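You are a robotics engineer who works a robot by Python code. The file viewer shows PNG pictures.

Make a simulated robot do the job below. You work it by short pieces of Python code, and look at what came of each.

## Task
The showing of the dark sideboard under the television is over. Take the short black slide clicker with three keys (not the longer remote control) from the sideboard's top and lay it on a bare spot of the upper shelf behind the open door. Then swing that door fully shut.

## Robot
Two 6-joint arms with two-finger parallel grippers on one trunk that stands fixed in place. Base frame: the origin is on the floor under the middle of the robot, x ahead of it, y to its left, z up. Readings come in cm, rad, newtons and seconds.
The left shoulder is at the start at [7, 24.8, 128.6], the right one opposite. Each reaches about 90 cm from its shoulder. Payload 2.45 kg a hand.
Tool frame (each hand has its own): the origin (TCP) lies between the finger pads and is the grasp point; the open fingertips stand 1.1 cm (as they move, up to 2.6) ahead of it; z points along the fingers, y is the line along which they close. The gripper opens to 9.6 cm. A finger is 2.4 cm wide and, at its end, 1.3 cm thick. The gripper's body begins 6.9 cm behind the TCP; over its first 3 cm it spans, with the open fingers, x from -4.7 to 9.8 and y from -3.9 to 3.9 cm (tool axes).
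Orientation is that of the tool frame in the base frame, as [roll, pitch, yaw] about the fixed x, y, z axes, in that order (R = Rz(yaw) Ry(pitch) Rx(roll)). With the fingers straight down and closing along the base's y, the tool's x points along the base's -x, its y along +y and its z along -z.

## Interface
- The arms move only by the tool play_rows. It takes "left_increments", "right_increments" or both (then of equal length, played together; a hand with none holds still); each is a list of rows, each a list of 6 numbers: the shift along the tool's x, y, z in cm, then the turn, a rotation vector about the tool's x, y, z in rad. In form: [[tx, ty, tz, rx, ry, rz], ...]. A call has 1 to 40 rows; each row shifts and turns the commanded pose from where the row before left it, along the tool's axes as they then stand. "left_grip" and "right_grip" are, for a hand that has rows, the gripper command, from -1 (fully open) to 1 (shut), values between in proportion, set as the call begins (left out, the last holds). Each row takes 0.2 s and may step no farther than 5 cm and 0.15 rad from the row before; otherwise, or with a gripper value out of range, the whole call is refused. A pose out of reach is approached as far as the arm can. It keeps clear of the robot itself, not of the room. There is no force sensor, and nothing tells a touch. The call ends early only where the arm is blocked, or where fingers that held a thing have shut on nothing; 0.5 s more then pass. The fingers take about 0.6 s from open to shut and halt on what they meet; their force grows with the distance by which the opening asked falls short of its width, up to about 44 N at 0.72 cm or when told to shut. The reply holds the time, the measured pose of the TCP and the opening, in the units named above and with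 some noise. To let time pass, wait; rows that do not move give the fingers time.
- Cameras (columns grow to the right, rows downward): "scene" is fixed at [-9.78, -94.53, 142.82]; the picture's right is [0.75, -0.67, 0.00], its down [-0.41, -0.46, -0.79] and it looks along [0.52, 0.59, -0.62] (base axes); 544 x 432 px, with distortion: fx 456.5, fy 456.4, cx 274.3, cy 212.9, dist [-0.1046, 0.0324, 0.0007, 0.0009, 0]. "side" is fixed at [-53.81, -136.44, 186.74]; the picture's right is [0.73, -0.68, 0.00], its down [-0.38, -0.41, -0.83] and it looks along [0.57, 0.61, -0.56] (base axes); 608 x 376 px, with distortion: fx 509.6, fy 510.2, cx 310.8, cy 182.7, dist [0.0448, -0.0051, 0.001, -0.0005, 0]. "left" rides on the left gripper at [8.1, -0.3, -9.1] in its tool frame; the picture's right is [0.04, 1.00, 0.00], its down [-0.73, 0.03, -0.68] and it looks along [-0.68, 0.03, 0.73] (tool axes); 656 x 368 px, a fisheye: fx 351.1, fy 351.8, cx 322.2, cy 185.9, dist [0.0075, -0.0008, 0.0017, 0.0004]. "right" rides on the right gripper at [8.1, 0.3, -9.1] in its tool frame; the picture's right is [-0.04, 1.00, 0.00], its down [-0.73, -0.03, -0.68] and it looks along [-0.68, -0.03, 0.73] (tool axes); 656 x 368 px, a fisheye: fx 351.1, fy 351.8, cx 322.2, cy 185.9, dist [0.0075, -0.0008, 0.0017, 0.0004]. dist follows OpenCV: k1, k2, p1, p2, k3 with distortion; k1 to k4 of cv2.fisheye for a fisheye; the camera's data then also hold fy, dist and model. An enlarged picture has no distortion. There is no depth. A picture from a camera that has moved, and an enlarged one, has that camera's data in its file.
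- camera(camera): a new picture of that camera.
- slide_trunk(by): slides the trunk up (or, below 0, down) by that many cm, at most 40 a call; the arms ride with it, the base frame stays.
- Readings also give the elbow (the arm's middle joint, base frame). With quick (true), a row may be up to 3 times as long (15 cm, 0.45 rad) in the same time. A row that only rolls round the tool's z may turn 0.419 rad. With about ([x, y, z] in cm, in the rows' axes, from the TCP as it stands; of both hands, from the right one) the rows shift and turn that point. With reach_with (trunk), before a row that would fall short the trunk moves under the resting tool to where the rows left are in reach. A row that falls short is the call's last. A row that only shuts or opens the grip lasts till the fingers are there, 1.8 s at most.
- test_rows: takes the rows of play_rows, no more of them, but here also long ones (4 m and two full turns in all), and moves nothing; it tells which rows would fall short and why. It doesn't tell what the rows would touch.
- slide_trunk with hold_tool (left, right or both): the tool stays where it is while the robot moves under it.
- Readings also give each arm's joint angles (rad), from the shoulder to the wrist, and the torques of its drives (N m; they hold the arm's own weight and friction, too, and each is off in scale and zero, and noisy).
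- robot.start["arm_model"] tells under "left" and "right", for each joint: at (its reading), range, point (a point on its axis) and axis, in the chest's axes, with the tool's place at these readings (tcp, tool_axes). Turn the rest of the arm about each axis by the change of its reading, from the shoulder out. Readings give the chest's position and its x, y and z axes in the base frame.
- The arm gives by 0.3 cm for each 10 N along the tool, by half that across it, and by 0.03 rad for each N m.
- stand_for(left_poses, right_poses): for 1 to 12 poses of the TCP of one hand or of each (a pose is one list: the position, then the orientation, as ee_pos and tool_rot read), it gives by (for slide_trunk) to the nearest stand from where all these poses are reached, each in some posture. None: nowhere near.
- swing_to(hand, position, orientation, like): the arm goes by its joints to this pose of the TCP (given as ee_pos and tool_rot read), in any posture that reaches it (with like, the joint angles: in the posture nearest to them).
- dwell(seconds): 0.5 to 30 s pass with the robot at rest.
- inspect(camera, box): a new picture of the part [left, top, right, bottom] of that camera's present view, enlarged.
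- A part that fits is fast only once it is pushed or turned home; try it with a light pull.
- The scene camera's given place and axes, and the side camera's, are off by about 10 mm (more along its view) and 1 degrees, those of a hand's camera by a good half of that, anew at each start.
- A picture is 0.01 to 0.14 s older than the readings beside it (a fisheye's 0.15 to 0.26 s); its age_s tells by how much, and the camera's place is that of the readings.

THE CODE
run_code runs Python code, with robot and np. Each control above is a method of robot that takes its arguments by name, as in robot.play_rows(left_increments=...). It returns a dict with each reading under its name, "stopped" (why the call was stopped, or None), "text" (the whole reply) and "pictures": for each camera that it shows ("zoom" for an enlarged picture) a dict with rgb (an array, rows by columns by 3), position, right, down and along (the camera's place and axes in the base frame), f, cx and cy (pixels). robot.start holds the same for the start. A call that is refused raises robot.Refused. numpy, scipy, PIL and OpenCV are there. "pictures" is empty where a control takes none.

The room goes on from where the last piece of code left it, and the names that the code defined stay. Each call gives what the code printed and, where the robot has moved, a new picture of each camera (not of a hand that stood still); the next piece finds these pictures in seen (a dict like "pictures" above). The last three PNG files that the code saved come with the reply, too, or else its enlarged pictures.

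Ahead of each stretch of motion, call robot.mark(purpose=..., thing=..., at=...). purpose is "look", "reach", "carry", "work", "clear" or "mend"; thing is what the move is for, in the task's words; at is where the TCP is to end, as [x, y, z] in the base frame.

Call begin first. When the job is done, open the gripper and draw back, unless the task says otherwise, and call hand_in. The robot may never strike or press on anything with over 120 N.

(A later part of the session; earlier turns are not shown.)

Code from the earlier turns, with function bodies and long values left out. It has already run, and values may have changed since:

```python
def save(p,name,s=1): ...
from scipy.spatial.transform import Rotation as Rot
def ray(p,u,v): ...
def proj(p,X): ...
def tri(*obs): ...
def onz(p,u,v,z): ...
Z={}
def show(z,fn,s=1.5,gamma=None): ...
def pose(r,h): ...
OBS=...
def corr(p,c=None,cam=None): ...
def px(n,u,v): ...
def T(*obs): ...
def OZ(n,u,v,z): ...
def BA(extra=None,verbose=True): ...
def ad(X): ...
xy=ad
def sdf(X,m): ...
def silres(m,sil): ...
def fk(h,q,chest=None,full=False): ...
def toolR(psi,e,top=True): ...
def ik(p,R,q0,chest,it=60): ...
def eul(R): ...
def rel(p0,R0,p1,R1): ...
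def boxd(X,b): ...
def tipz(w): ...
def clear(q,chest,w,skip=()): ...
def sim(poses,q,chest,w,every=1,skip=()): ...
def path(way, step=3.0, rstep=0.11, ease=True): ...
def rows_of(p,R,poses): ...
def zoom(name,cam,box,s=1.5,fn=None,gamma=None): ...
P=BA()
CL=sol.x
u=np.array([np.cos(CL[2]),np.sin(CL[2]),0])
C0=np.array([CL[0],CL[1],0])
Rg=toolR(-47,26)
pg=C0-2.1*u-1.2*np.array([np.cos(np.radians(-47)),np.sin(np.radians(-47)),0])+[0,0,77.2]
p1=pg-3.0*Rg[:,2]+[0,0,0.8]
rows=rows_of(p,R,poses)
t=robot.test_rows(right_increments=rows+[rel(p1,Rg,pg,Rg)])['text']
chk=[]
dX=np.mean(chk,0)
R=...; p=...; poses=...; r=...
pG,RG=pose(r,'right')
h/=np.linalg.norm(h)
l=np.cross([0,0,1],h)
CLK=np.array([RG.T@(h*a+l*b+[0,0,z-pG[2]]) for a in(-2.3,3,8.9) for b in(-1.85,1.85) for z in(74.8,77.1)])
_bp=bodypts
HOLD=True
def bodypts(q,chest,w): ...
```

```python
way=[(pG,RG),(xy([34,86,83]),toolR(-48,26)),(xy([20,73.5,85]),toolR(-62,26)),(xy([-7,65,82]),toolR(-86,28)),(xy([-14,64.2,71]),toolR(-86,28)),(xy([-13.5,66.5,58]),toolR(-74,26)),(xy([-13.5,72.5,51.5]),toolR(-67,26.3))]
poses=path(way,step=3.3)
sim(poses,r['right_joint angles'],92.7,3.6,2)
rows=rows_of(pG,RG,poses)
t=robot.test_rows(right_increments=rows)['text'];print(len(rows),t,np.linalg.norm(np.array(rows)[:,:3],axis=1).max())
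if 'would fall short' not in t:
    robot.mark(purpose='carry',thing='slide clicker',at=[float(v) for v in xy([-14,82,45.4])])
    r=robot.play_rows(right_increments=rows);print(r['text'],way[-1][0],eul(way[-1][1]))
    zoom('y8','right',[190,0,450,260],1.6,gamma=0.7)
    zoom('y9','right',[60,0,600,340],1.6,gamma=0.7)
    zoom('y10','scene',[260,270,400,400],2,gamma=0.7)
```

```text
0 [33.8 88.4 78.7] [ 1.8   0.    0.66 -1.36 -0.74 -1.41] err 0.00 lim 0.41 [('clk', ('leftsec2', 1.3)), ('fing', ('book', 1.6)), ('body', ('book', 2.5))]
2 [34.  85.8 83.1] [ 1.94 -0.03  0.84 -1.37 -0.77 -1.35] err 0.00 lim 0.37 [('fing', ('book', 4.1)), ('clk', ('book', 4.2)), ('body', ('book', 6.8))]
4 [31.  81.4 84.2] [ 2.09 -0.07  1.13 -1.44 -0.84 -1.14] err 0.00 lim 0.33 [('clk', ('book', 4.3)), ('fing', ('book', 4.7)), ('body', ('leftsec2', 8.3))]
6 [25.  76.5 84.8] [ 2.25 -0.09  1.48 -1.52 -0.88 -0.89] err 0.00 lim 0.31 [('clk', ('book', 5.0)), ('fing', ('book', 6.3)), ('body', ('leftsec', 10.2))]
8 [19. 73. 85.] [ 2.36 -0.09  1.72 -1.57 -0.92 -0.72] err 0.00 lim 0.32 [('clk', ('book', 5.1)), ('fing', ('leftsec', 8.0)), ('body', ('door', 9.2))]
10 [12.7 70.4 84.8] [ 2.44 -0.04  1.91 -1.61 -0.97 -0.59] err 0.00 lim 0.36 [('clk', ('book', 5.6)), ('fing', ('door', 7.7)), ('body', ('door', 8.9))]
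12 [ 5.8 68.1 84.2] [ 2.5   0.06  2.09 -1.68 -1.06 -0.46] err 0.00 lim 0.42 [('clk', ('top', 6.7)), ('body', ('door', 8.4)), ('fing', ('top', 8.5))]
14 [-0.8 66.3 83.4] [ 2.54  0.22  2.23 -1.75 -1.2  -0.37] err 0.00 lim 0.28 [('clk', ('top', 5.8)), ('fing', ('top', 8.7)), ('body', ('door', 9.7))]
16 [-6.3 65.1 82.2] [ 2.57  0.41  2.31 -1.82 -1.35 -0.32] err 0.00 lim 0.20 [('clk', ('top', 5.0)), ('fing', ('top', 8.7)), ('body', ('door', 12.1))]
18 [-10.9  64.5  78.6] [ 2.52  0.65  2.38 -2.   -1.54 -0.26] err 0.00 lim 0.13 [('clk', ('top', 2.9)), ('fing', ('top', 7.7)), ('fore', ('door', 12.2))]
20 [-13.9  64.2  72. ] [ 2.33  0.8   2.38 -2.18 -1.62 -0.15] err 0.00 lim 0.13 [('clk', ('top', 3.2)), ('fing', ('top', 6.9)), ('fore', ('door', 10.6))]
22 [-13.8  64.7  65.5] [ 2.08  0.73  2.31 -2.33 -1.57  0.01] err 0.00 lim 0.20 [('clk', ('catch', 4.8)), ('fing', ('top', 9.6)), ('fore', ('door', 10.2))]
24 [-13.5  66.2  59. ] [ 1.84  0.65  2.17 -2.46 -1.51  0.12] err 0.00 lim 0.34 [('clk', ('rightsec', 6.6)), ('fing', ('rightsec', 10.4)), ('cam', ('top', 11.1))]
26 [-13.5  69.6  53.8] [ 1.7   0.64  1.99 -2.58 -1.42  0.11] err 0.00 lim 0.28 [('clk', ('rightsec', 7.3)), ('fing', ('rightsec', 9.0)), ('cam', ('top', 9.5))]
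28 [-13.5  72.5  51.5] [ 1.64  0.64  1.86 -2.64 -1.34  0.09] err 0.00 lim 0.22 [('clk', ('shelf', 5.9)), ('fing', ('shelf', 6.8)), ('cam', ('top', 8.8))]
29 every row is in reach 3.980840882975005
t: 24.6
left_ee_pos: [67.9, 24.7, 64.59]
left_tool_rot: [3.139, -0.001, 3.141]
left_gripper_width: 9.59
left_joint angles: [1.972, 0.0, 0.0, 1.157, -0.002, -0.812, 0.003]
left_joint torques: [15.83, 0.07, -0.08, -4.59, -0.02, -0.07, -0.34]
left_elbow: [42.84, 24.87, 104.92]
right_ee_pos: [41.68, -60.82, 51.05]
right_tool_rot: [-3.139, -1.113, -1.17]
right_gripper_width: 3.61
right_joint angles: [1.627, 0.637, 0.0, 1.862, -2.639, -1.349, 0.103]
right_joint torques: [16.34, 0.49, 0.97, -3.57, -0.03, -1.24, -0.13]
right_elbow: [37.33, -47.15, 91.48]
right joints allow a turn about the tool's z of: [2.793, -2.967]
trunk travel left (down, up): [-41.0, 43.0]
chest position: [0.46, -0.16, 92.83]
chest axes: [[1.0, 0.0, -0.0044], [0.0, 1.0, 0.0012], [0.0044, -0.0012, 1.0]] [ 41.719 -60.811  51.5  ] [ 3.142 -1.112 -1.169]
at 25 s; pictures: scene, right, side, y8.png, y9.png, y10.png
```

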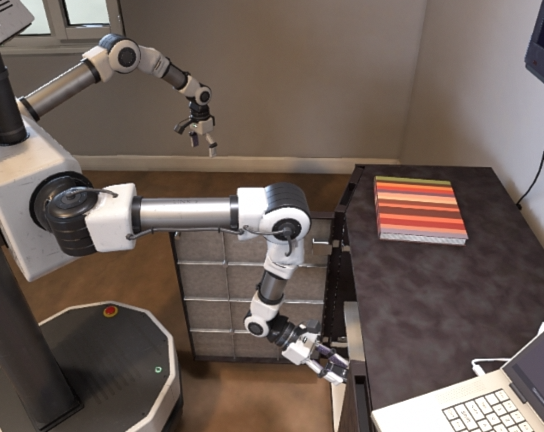

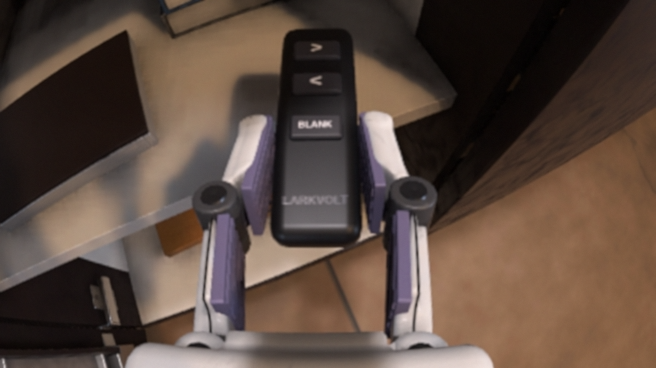

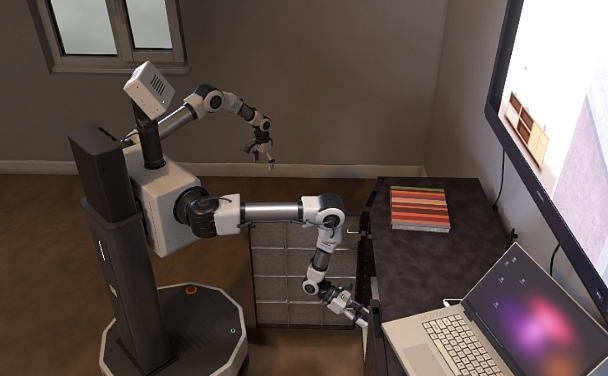

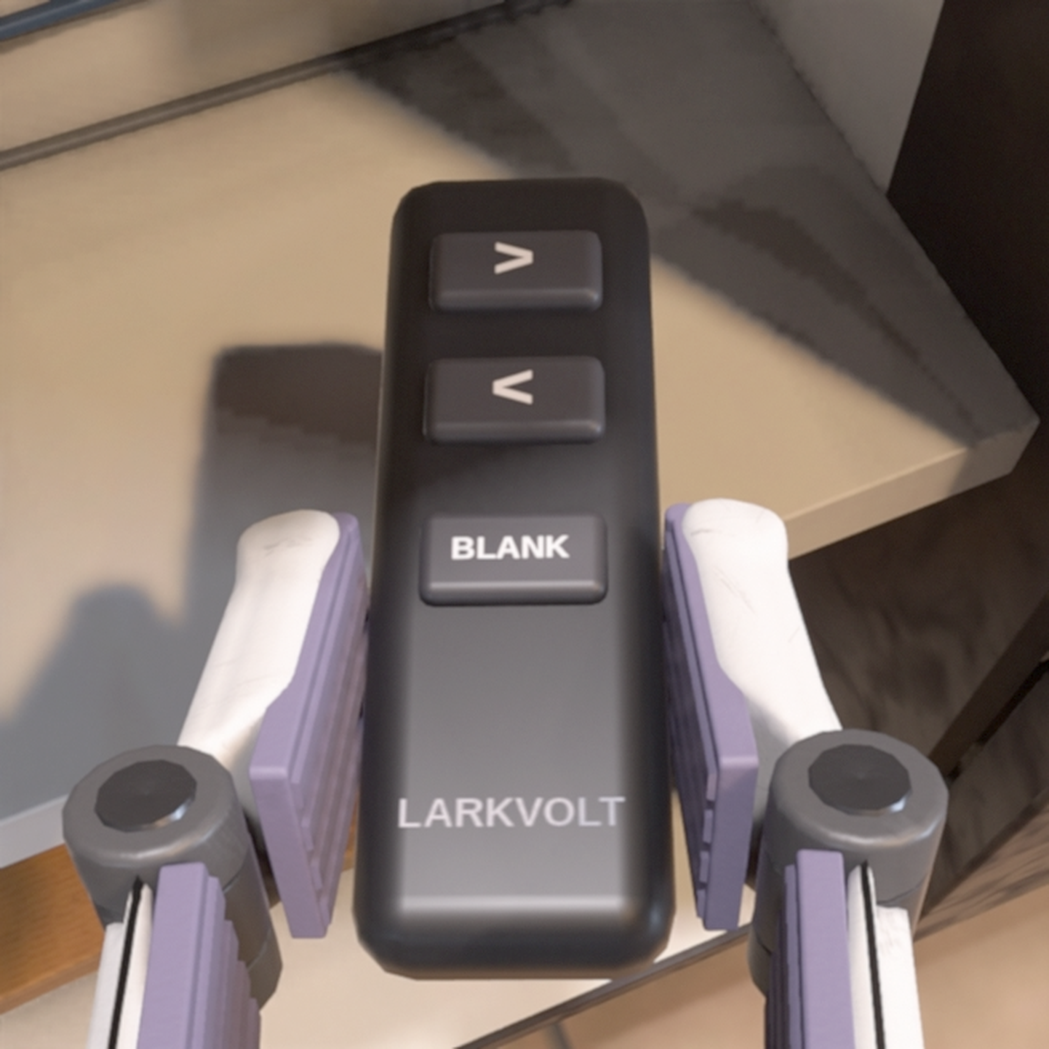

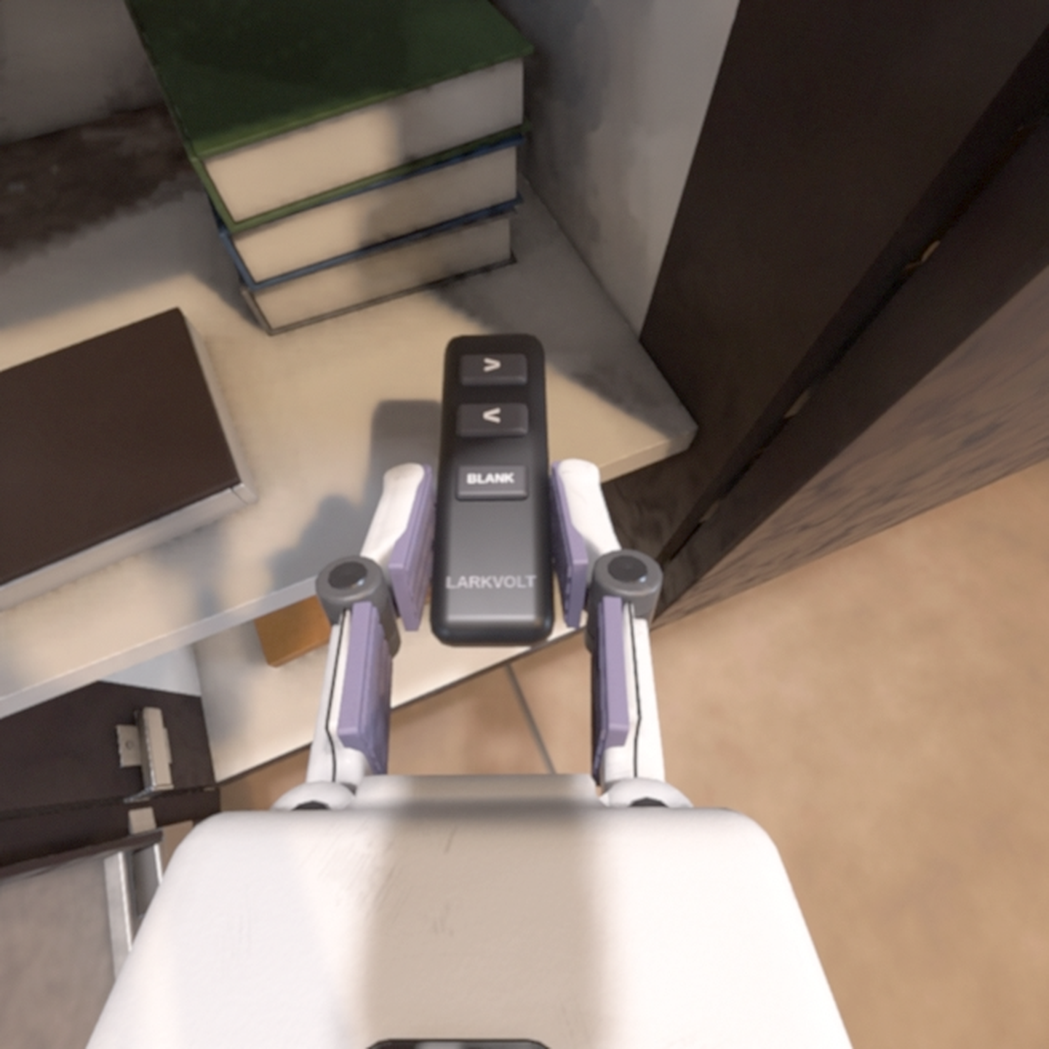

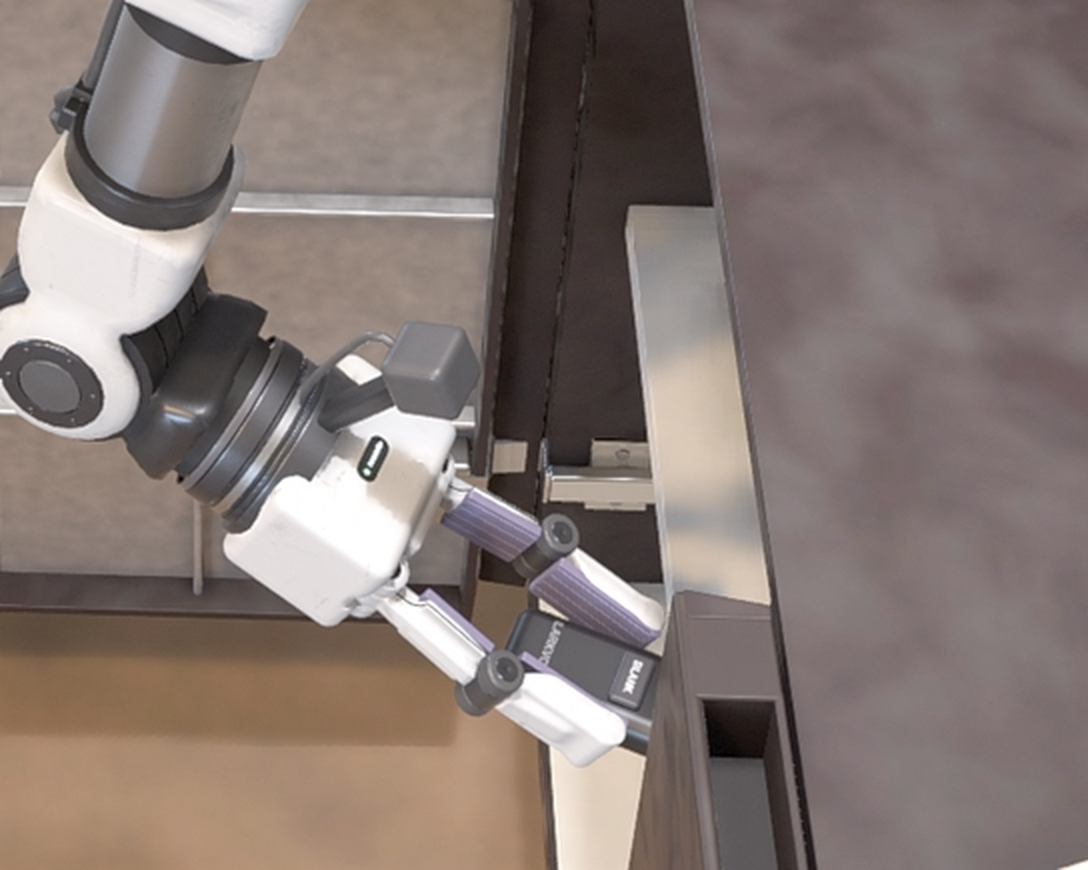

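```python
for n,o in (('shelfR',[('z4',478,197),('y8',1040,421)]),('dbookN',[('z4',728,493),('y9',240,484)]),('dbookF',[('z4',654,605),('y9',178,307)]),('stackL',[('z4',627,553),('y9',271,335)]),('stackR',[('z4',441,417),('y9',516,261)]),('botL',[('z8',100,445),('y9',216,783)]),('blank now',[('y8',510,548),('y10',633,678)]),('blank at grasp',[('y6',510,548),('y7',628,481)])):
    X,e=T(*o);print(n,ad(X),e)
for z in (42.5,43,43.5): print(z,[ad(OZ('y9',a,b,z)) for a,b in((0,699),(318,577),(697,427))],[ad(OZ('y10',a,b,z)) for a,b in((629,206),(672,590))])
zoom('y11','right',[0,200,160,360],1.6,gamma=0.7)
print((proj(corr(Z['y11']),[P['shelfL'],P['botL']])+.5)*1.6-.5)
zoom('y12','right',[380,0,560,130],1.6,gamma=0.55)
```

```text
shelfR [-26.013  77.463  43.417] [0.18, 0.18]
dbookN [-5.109 82.557 44.673] [0.17, 0.17]
dbookF [-4.428 94.025 45.212] [0.12, 0.12]
stackL [-8.02  92.865 43.023] [0.1, 0.1]
stackR [-22.514  91.83   43.541] [0.05, 0.05]
botL [15.504 75.964 13.896] [0.01, 0.01]
blank now [-14.485  74.835  50.868] [0.02, 0.02]
blank at grasp [33.641 91.414 76.965] [0.0, 0.0]
42.5 [array([ 7.395, 78.155, 42.5  ]), array([-6.722, 78.093, 42.5  ]), array([-26.683,  78.246,  42.5  ])] [array([15.131, 77.96 , 42.5  ]), array([-4.938, 77.938, 42.5  ])]
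43 [array([ 6.914, 77.904, 43.   ]), array([-6.859, 77.843, 43.   ]), array([-26.332,  77.992,  43.   ])] [array([14.679, 77.876, 43.   ]), array([-5.29 , 77.854, 43.   ])]
43.5 [array([ 6.432, 77.653, 43.5  ]), array([-6.995, 77.594, 43.5  ]), array([-25.981,  77.739,  43.5  ])] [array([14.228, 77.793, 43.5  ]), array([-5.642, 77.771, 43.5  ])]
[[ 13.374 565.143]
 [947.146 569.792]]
at 25 s; pictures: y11.png, y12.png
```

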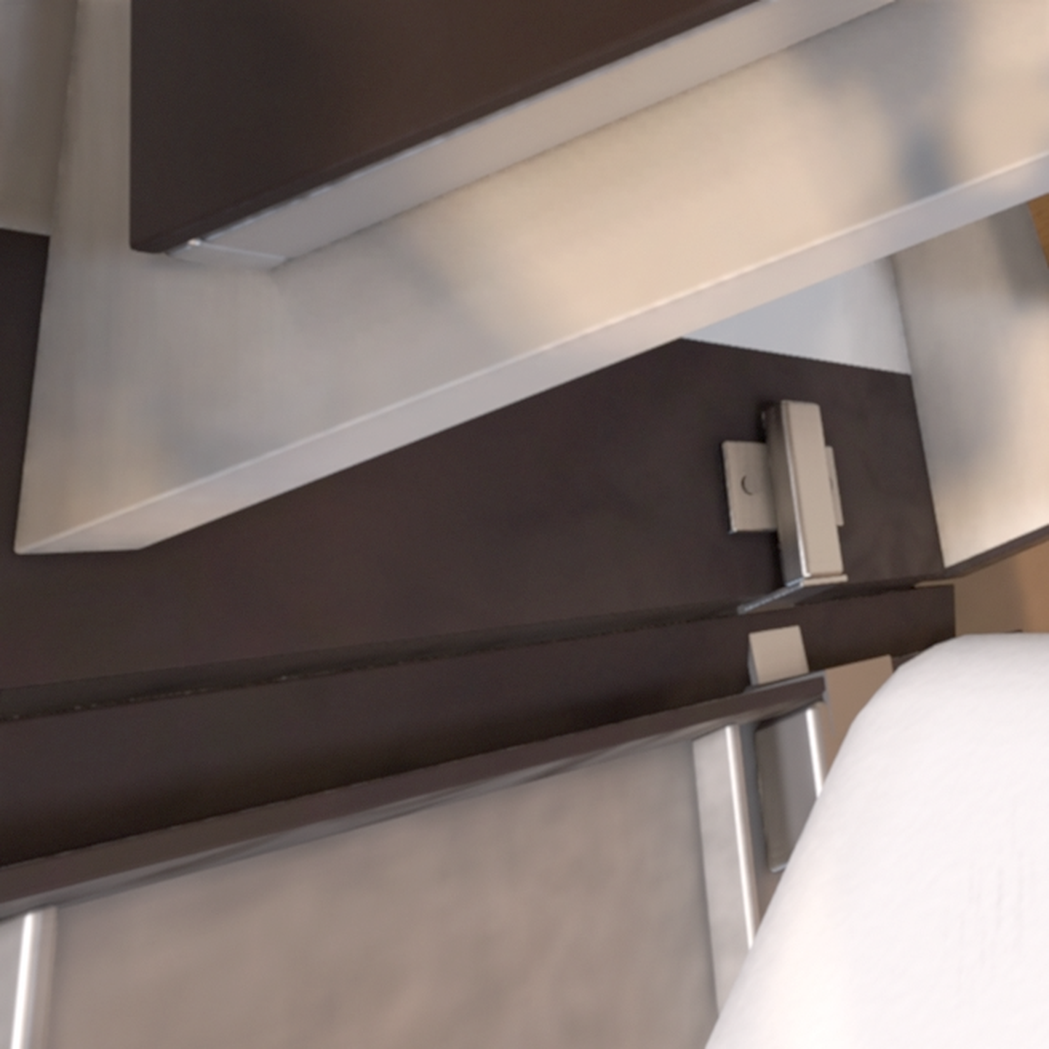

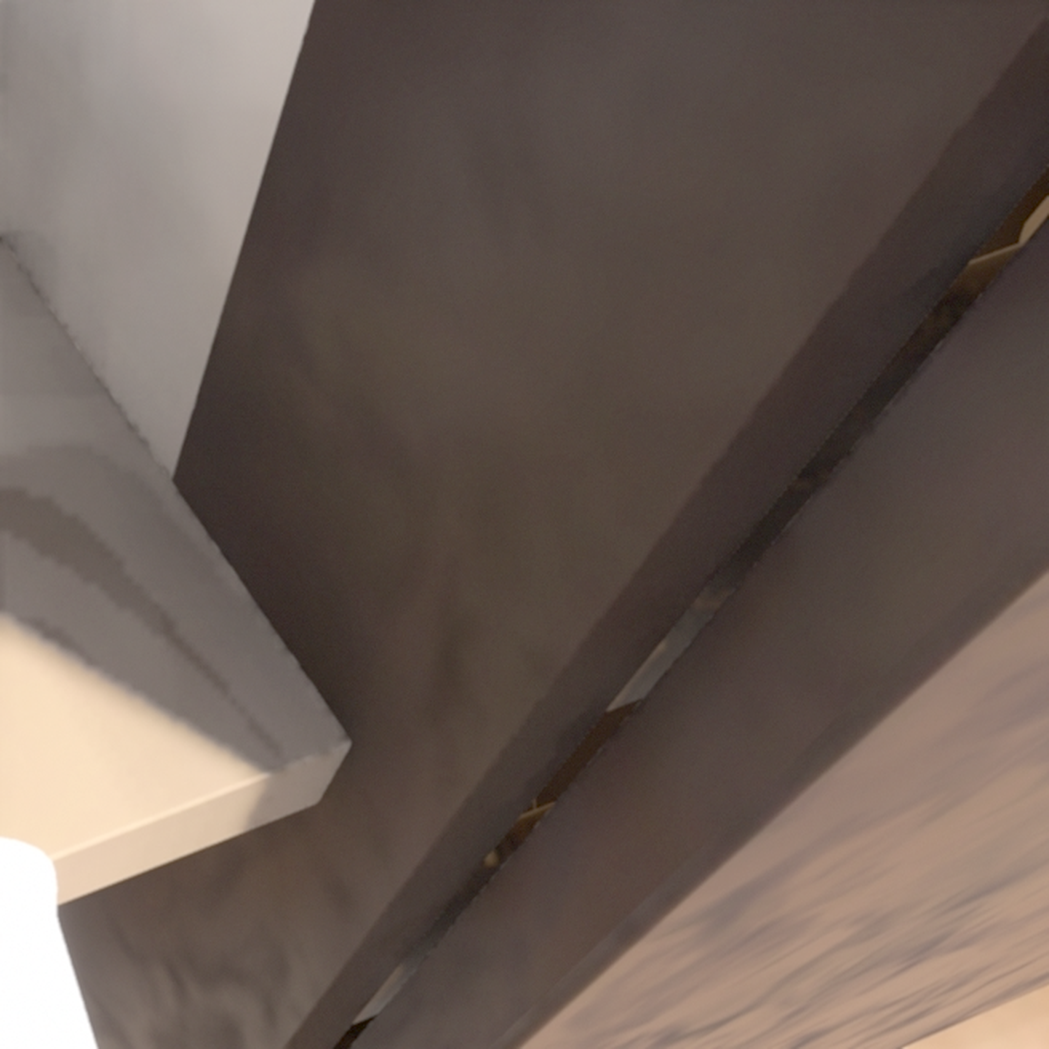

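```python
Rp=Rot.from_euler('z',np.radians(-64)-np.arctan2(RG[1,2],RG[0,2])).as_matrix()@RG
p,R=pose(r,'right')
ph=xy([-13.7,82.0,46.6])
poses=path([(p,R),(xy([-13.7,79.5,48.3]),Rp),(ph,Rp)],step=2.5)
sim(poses,r['right_joint angles'],92.7,3.6,2)
rows=rows_of(p,R,poses)
t=robot.test_rows(right_increments=rows)['text'];print(len(rows),t)
if 'would fall short' not in t:
    r=robot.play_rows(right_increments=rows);print(ad(r['right_ee_pos']),r['right_tool_rot'],eul(Rp),r['right_joint torques'],r['right_gripper_width'],r['stopped'])
    zoom('y13','right',[190,0,450,260],1.6,gamma=0.7)
    zoom('y14','right',[60,0,600,340],1.6,gamma=0.7)
    zoom('y15','right',[430,100,610,260],1.6,gamma=0.6)
```

```text
0 [-13.6  73.2  50.9] [ 1.62  0.64  1.83 -2.65 -1.32  0.09] err 0.00 lim 0.21 [('clk', ('shelf', 5.3)), ('fing', ('shelf', 6.0)), ('cam', ('top', 8.9))]
2 [-13.7  76.6  49.7] [ 1.59  0.65  1.7  -2.67 -1.22  0.05] err 0.00 lim 0.19 [('clk', ('shelf', 4.1)), ('fing', ('shelf', 4.5)), ('cam', ('top', 8.4))]
4 [-13.7  80.2  47.9] [ 1.52  0.64  1.53 -2.68 -1.1   0.03] err 0.00 lim 0.19 [('clk', ('shelf', 2.3)), ('fing', ('shelf', 2.6)), ('body', ('shelf', 5.3))]
6 [-13.7  82.   46.6] [ 1.47  0.62  1.43 -2.65 -1.03  0.03] err 0.00 lim 0.21 [('clk', ('stack', 1.0)), ('fing', ('shelf', 1.3)), ('body', ('shelf', 3.2))]
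7 every row is in reach
[-13.477  82.123  46.87 ] [-3.141, -1.111, -1.122] [-3.136 -1.111 -1.123] [18.58, 2.59, 1.57, -5.49, -0.22, -1.32, -0.06] 3.61 None
at 27 s; pictures: scene, right, side, y13.png, y14.png, y15.png
```

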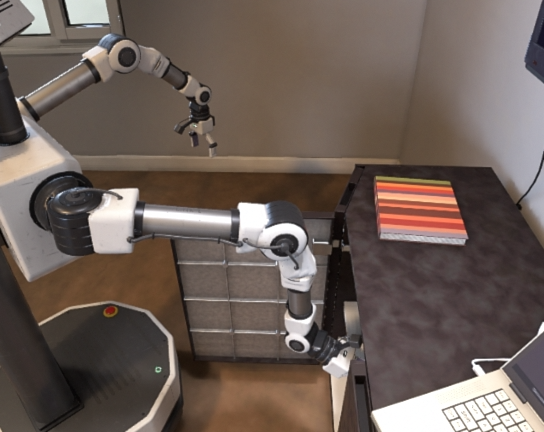

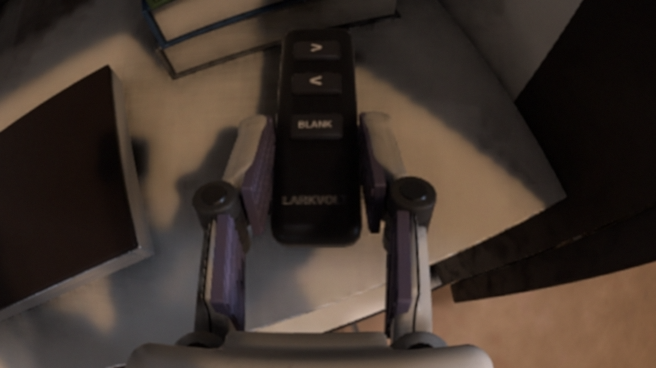

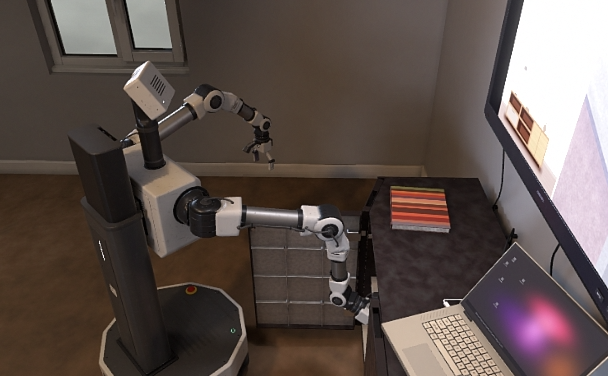

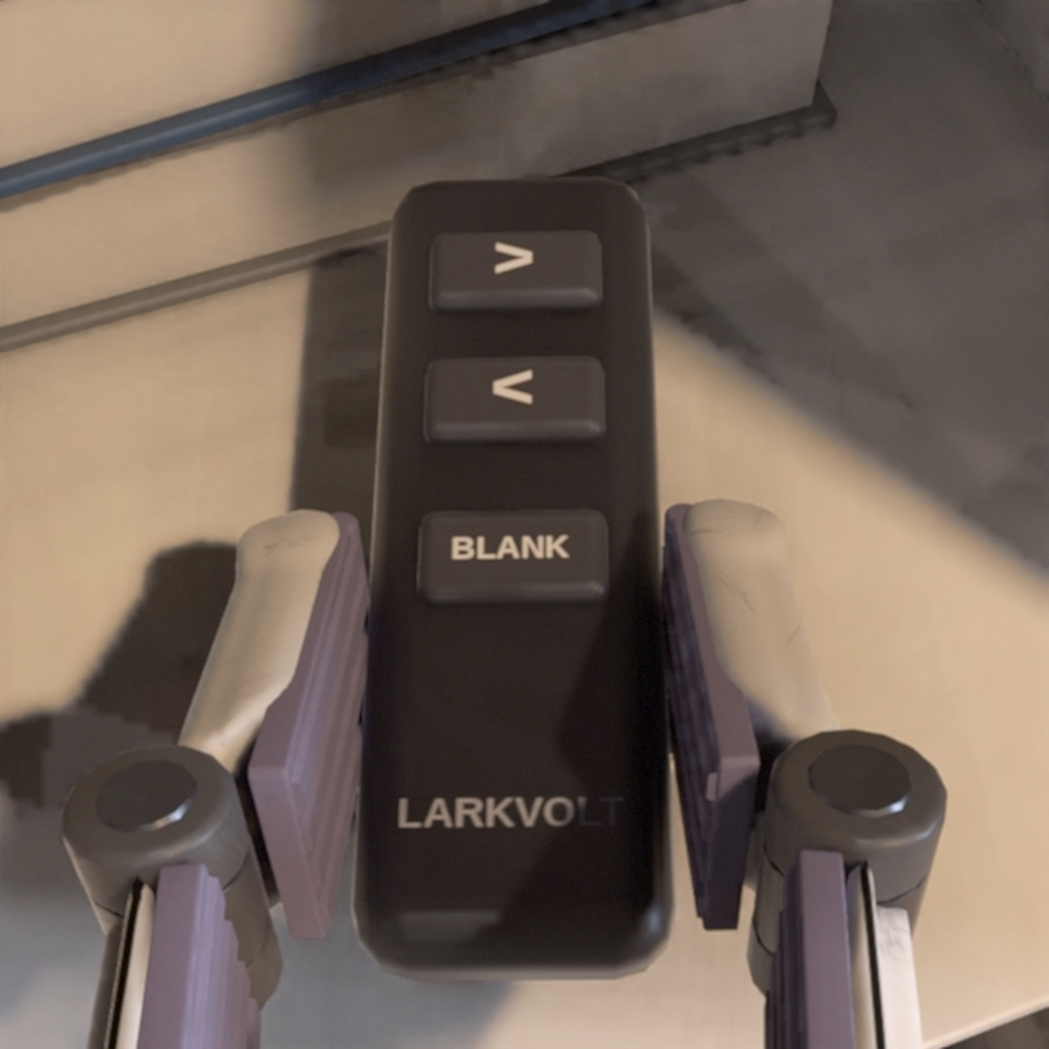

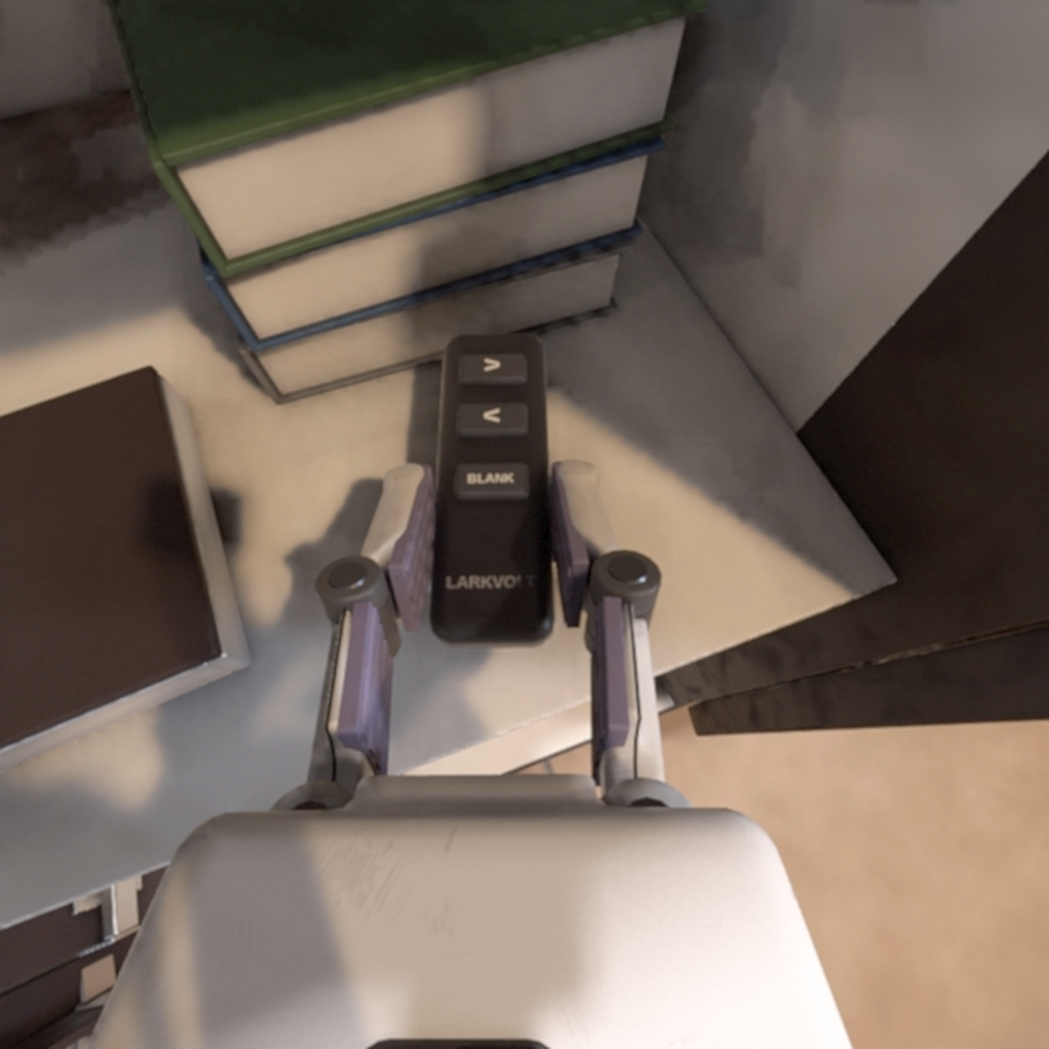

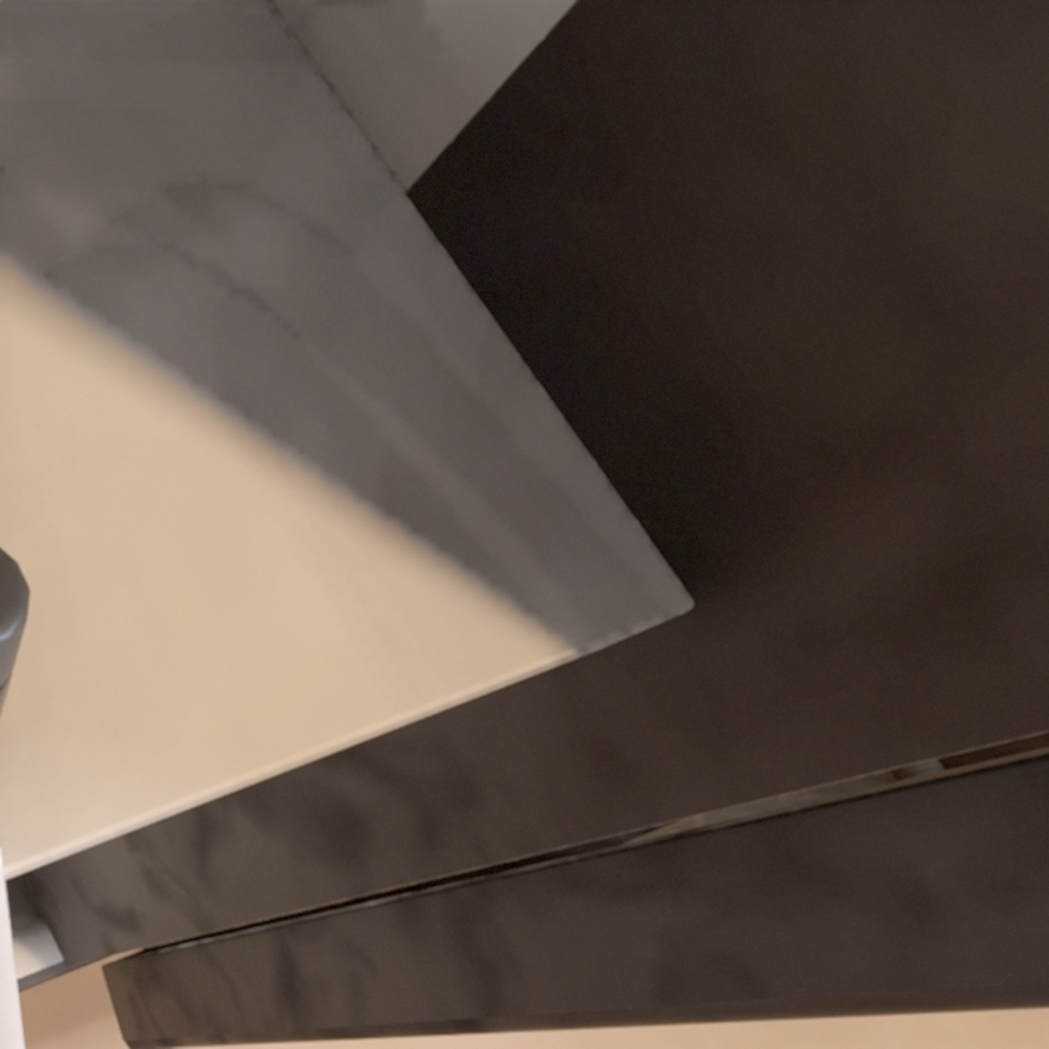

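```python
for n,o in (('shelfR',[('y15',695,603),('y12',351,740)]),('wall',[('y15',407,194),('y12',173,481)]),('boxfoot',[('y14',249,665),('y9',257,497)]),('boxtop',[('y14',223,654),('y9',240,484)]),('stackL',[('y14',279,404),('y9',271,335)]),('stackR',[('y14',618,312),('y9',516,261)]),('shelfR3',[('y15',695,603),('z4',478,197)]),('stackL3',[('y14',279,404),('z4',627,553)])):
    X,e=T(*o);print(n,ad(X),e)
p,R=pose(r,'right');print(ad(p+CLK@R.T))
print('stack foot',[ad(OZ('y13',a,b,43.1)) for a,b in((0,352),(380,246),(833,123))],'edge',ad(OZ('y14',500,734,43.1)))
```

```text
shelfR [-26.531  78.049  42.726] [0.03, 0.03]
wall [-26.669  84.393  42.583] [0.02, 0.02]
boxfoot [-5.304 82.697 43.447] [0.03, 0.03]
boxtop [-5.048 82.992 44.364] [0.03, 0.03]
stackL [-8.079 92.773 43.177] [0.07, 0.07]
stackR [-22.796  92.426  42.985] [0.04, 0.04]
shelfR3 [-26.323  77.848  42.671] [0.25, 0.25]
stackL3 [-7.976 92.773 43.175] [0.06, 0.06]
[[-14.474  79.341  44.264]
 [-14.47   79.343  46.564]
 [-10.98   80.557  44.256]
 [-10.975  80.559  46.556]
 [-16.216  84.347  44.264]
 [-16.211  84.349  46.564]
 [-12.722  85.563  44.256]
 [-12.717  85.564  46.556]
 [-18.155  89.919  44.264]
 [-18.15   89.921  46.564]
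 [-14.66   91.135  44.256]
 [-14.656  91.137  46.556]]
stack foot [array([-8.47 , 92.825, 43.1  ]), array([-14.747,  92.614,  43.1  ]), array([-22.642,  92.279,  43.1  ])] edge [-12.084  78.016  43.1  ]
at 27 s; pictures: none, as the robot has not moved
```

```python
p,R=pose(r,'right')
poses=[(p+xy([-0.1,-0.05,-1.45])*f,R) for f in (.35,.7,.9,1)]
r=robot.play_rows(right_increments=rows_of(p,R,poses));print(ad(r['right_ee_pos']),r['right_tool_rot'],r['right_joint torques'],r['right_gripper_width'],r['stopped'])
zoom('y16','right',[190,0,450,260],1.6,gamma=0.7);
```

```text
[-13.562  82.095  45.31 ] [-3.141, -1.113, -1.122] [17.19, 3.3, 1.4, -4.28, -0.26, -0.95, -0.2] 3.61 None
at 28 s; pictures: scene, right, side, y16.png
```

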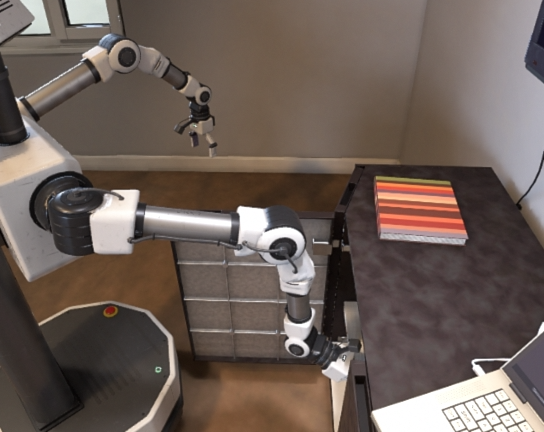

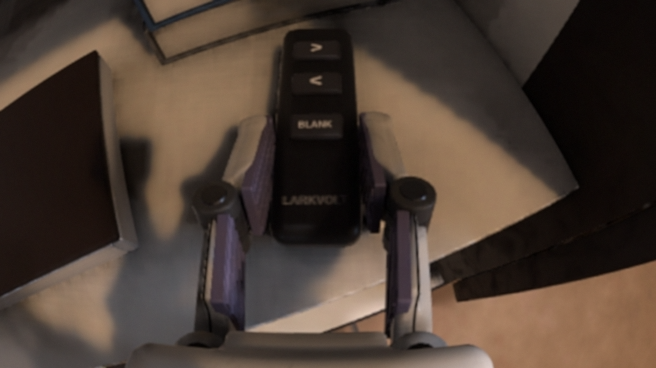

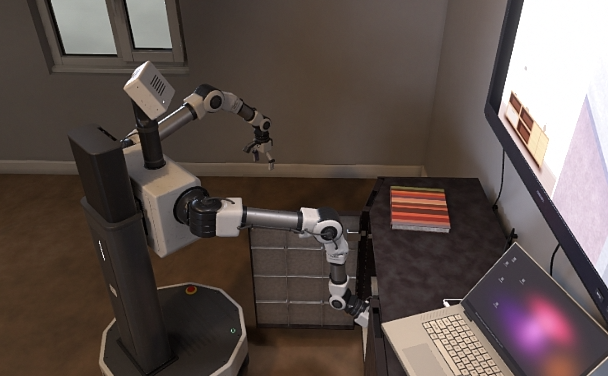

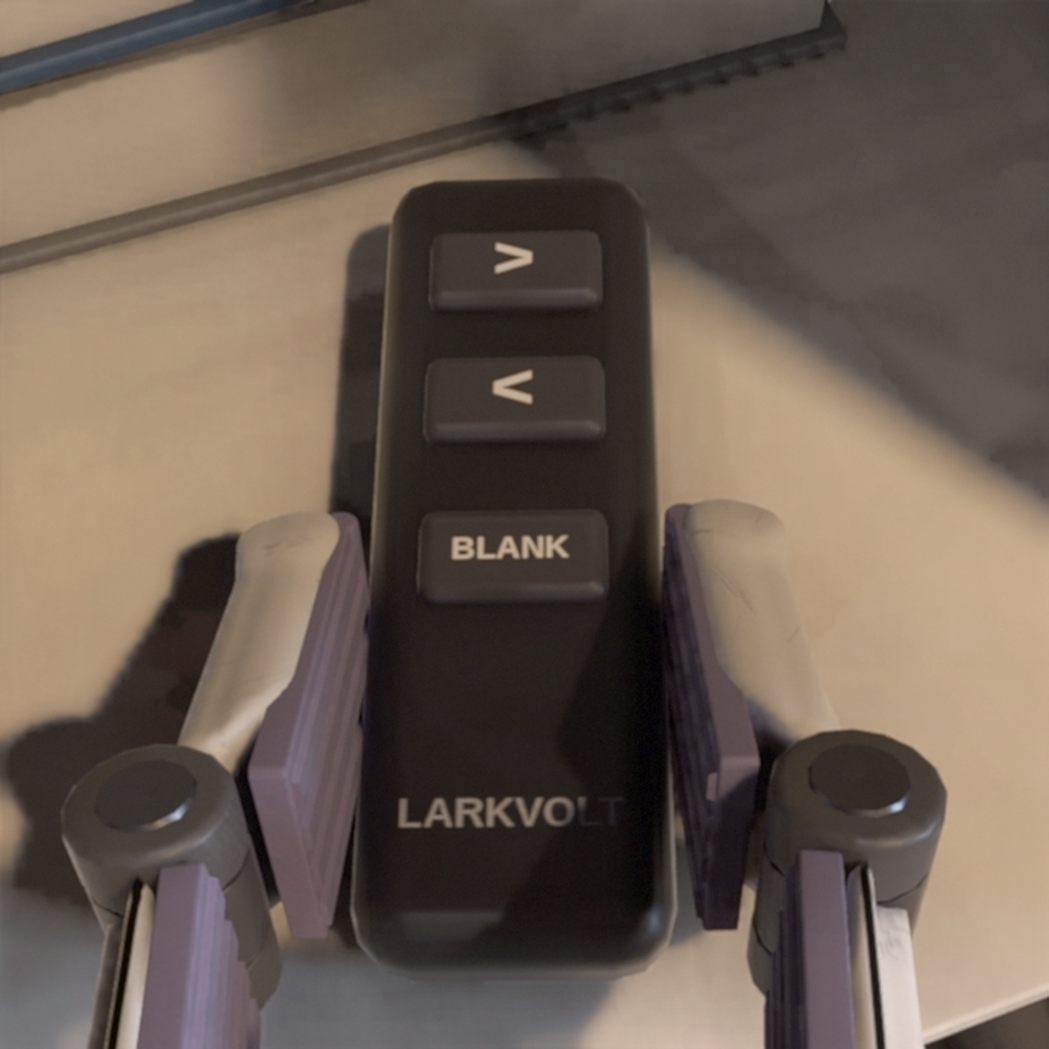

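```python
HOLD=False
print('door hinge-side corners',ad(OZ('z15',58,212,74.6)),ad(OZ('z15',0,158,74.6)),ad(P['doorFO']),ad(P['pockO']),ad(P['ldoor']),ad(P['rdoor']))
H=np.array([15.6,72.65,0])
FP=np.array([[x,s*y,2.6+z] for x in(-1.2,1.2) for s in(-1,1) for y,z in((0,0),(0.65,0),(1.1,-.2),(1.3,-.65),(2.1,-4.6))])
def pushpose(phi,rad,R,gap=0,z=73.3):
    f=np.radians(phi);t=xy([-np.cos(f),-np.sin(f),0]);n=xy([np.sin(f),-np.cos(f),0])
    tip=R@[0,0,2.3];off=-(FP@R.T@n).min()
    return xy(H)+t*(rad-tip@t)+n*(off+gap)+[0,0,z],R
p,R=pose(r,'right')
Rd=toolR(-62,52)
wayW=[(p,R),(p-5*R[:,2]+[0,0,1],R),(xy([-8,68,50]),toolR(-64,36)),(xy([-4,58,49]),Rd)]
qw=sim(path(wayW,step=3.3),r['right_joint angles'],92.7,5.6,2)
for rad in (26,30):
    print('rad',rad)
    pa,_=pushpose(90,rad,Rd,2.5)
    wayO=[(wayW[-1][0]+[0,0,32],Rd),(xy([13,ad(pa)[1]+3,81]),Rd),(pa+[0,0,5.5],Rd),(pa,Rd)]
    qo=sim(path(wayO,step=3.3),qw,124.7,0,2)
    sim([pushpose(f,rad,toolR(-62-(90-f)/9,52)) for f in range(90,-1,-15)],qo,124.7,0,1,skip=('door',))
```

```text
door hinge-side corners [15.942 72.698 74.6  ] [13.669 72.332 74.6  ] [15.812 29.877 74.59 ] [15.597 44.189 74.592] [16.28  72.77  74.569] [-27.632  72.613  74.566]
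0 [-13.3  81.3  46.1] [ 1.46  0.6   1.43 -2.64 -1.04  0.04] err 0.00 lim 0.23 [('fing', ('shelf', 0.9)), ('body', ('shelf', 3.3)), ('wrist', ('shelf', 6.6))]
2 [-11.9  77.4  48.7] [ 1.56  0.6   1.64 -2.64 -1.17  0.05] err 0.00 lim 0.22 [('fing', ('shelf', 3.5)), ('body', ('shelf', 8.1)), ('cam', ('top', 9.1))]
4 [-9.7 72.  49.7] [ 1.64  0.57  1.84 -2.62 -1.21  0.09] err 0.00 lim 0.24 [('fing', ('shelf', 5.6)), ('cam', ('top', 9.5)), ('fore', ('door', 11.1))]
6 [-7.4 66.4 50. ] [ 1.68  0.49  2.   -2.59 -1.2   0.16] err 0.00 lim 0.27 [('fore', ('door', 9.2)), ('fing', ('shelf', 10.1)), ('wrist', ('door', 10.6))]
8 [-5.1 60.9 49.5] [ 1.71  0.41  2.12 -2.6  -1.12  0.25] err 0.00 lim 0.27 [('fore', ('door', 7.4)), ('wrist', ('door', 9.3)), ('body', ('door', 10.9))]
10 [-4. 58. 49.] [ 1.71  0.35  2.17 -2.61 -1.07  0.31] err 0.00 lim 0.26 [('fore', ('door', 6.3)), ('wrist', ('door', 8.7)), ('body', ('door', 10.0))]
rad 26
0 [-3.1 57.4 81. ] [ 1.7   0.31  2.17 -2.58 -1.06  0.34] err 0.00 lim 0.28 [('body', ('door', 13.5)), ('fing', ('door', 15.3)), ('wrist', ('door', 16.8))]
2 [ 1.3 54.6 81. ] [ 1.7   0.08  2.16 -2.45 -0.98  0.46] err 0.00 lim 0.35 [('body', ('door', 10.5)), ('fing', ('door', 11.4)), ('wrist', ('door', 14.2))]
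4 [ 6.4 51.7 81. ] [ 1.72 -0.17  2.12 -2.29 -0.85  0.53] err 0.00 lim 0.23 [('fing', ('door', 6.8)), ('body', ('door', 8.8)), ('wrist', ('door', 12.2))]
6 [11.6 49.  81. ] [ 1.75 -0.37  2.04 -2.09 -0.7   0.49] err 0.00 lim 0.03 [('fing', ('door', 3.8)), ('body', ('door', 8.7)), ('wrist', ('door', 11.6))]
8 [17.8 46.2 80.2] [ 1.76 -0.54  1.88 -1.76 -0.58  0.28] err 0.00 lim -0.14 [('fing', ('door', 3.1)), ('body', ('door', 8.0)), ('wrist', ('door', 11.5))]
10 [20.  45.3 77. ] [ 1.66 -0.54  1.74 -1.65 -0.62  0.16] err 0.00 lim -0.14 [('fing', ('door', 2.7)), ('body', ('door', 5.5)), ('wrist', ('door', 9.3))]
12 [20.  45.3 73.3] [ 1.55 -0.49  1.64 -1.68 -0.68  0.14] err 0.00 lim -0.09 [('fing', ('door', 2.3)), ('body', ('door', 3.0)), ('wrist', ('door', 6.1))]
0 [17.5 45.3 73.3] [ 1.55 -0.47  1.71 -1.79 -0.69  0.26] err 0.00 lim -0.07 [('fing', ('leftsec', 24.7)), ('cam', ('leftsec', 26.7)), ('body', ('leftsec', 28.0))]
1 [10.8 45.8 73.3] [ 1.52 -0.37  1.87 -2.04 -0.78  0.51] err 0.00 lim 0.03 [('fing', ('leftsec', 24.5)), ('cam', ('leftsec', 26.6)), ('body', ('leftsec', 27.4))]
2 [ 4.4 48.1 73.3] [ 1.49 -0.19  1.98 -2.25 -0.9   0.61] err 0.00 lim 0.21 [('fing', ('leftsec', 24.1)), ('body', ('leftsec', 25.9)), ('cam', ('leftsec', 26.5))]
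3 [-1.3 52.  73.3] [ 1.47  0.05  2.01 -2.42 -0.99  0.58] err 0.01 lim 0.44 [('fing', ('top', 20.5)), ('cam', ('top', 23.0)), ('body', ('top', 23.6))]
4 [-5.8 57.3 73.3] [ 1.49  0.28  1.96 -2.54 -0.99  0.45] err 0.00 lim 0.32 [('fing', ('top', 15.2)), ('body', ('top', 18.4)), ('cam', ('top', 18.5))]
5 [-8.6 63.5 73.3] [ 1.53  0.46  1.84 -2.58 -0.9   0.29] err 0.00 lim 0.28 [('fing', ('top', 9.0)), ('body', ('top', 12.7)), ('cam', ('top', 13.9))]
6 [-9.8 70.  73.3] [ 1.55  0.54  1.66 -2.52 -0.74  0.12] err 0.00 lim 0.34 [('fing', ('top', 2.5)), ('body', ('top', 7.7)), ('wrist', ('top', 10.2))]
rad 30
0 [-3.2 57.1 81. ] [ 1.7   0.3   2.18 -2.58 -1.07  0.35] err 0.00 lim 0.28 [('body', ('door', 13.6)), ('fing', ('door', 15.4)), ('wrist', ('door', 16.8))]
2 [ 0.7 53.1 81. ] [ 1.68  0.05  2.2  -2.46 -1.01  0.52] err 0.00 lim 0.32 [('body', ('door', 10.8)), ('fing', ('door', 11.9)), ('wrist', ('door', 14.5))]
4 [ 5.7 49.  81. ] [ 1.7  -0.24  2.17 -2.29 -0.87  0.63] err 0.00 lim 0.16 [('fing', ('door', 7.4)), ('body', ('door', 8.9)), ('wrist', ('door', 12.4))]
6 [10.8 45.5 81. ] [ 1.74 -0.48  2.1  -2.08 -0.69  0.62] err 0.00 lim -0.08 [('fing', ('door', 4.0)), ('body', ('door', 8.7)), ('wrist', ('door', 11.6))]
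8 [17.1 42.4 80.4] [ 1.77 -0.67  1.94 -1.73 -0.54  0.37] err 0.00 lim -0.26 [('fing', ('door', 3.2)), ('body', ('door', 8.2)), ('wrist', ('door', 11.5))]
10 [20.  41.3 77.2] [ 1.67 -0.66  1.78 -1.57 -0.59  0.21] err 0.00 lim -0.26 [('fing', ('door', 2.8)), ('body', ('door', 5.7)), ('wrist', ('door', 9.5))]
12 [20.  41.3 73.3] [ 1.55 -0.59  1.67 -1.62 -0.67  0.19] err 0.00 lim -0.19 [('fing', ('door', 2.3)), ('body', ('door', 3.0)), ('wrist', ('door', 6.1))]
0 [17.5 41.3 73.3] [ 1.54 -0.57  1.74 -1.73 -0.69  0.31] err 0.00 lim -0.17 [('fing', ('leftsec', 28.7)), ('cam', ('leftsec', 30.4)), ('body', ('leftsec', 31.9))]
1 [ 9.7 41.9 73.3] [ 1.5  -0.47  1.93 -2.02 -0.79  0.61] err 0.00 lim -0.07 [('fing', ('leftsec', 28.5)), ('cam', ('leftsec', 30.3)), ('body', ('leftsec', 31.2))]
2 [ 2.4 44.6 73.3] [ 1.44 -0.25  2.05 -2.27 -0.96  0.74] err 0.00 lim 0.15 [('fing', ('top', 27.9)), ('body', ('leftsec', 29.7)), ('cam', ('top', 29.7))]
3 [-4.1 49.2 73.3] [ 1.42  0.05  2.08 -2.48 -1.09  0.68] err 0.00 lim 0.39 [('fing', ('top', 23.3)), ('cam', ('top', 25.5)), ('body', ('top', 26.3))]
4 [-9.2 55.3 73.3] [ 1.45  0.35  2.03 -2.63 -1.09  0.51] err 0.00 lim 0.23 [('fing', ('top', 17.2)), ('cam', ('top', 20.1)), ('body', ('top', 20.3))]
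5 [-12.5  62.4  73.3] [ 1.51  0.56  1.89 -2.69 -0.96  0.31] err 0.00 lim 0.17 [('fing', ('top', 10.1)), ('body', ('top', 13.6)), ('cam', ('top', 14.6))]
6 [-13.8  70.   73.3] [ 1.54  0.65  1.68 -2.63 -0.77  0.13] err 0.00 lim 0.23 [('fing', ('top', 2.5)), ('body', ('top', 7.7)), ('wrist', ('top', 10.2))]
at 28 s; pictures: none, as the robot has not moved
```

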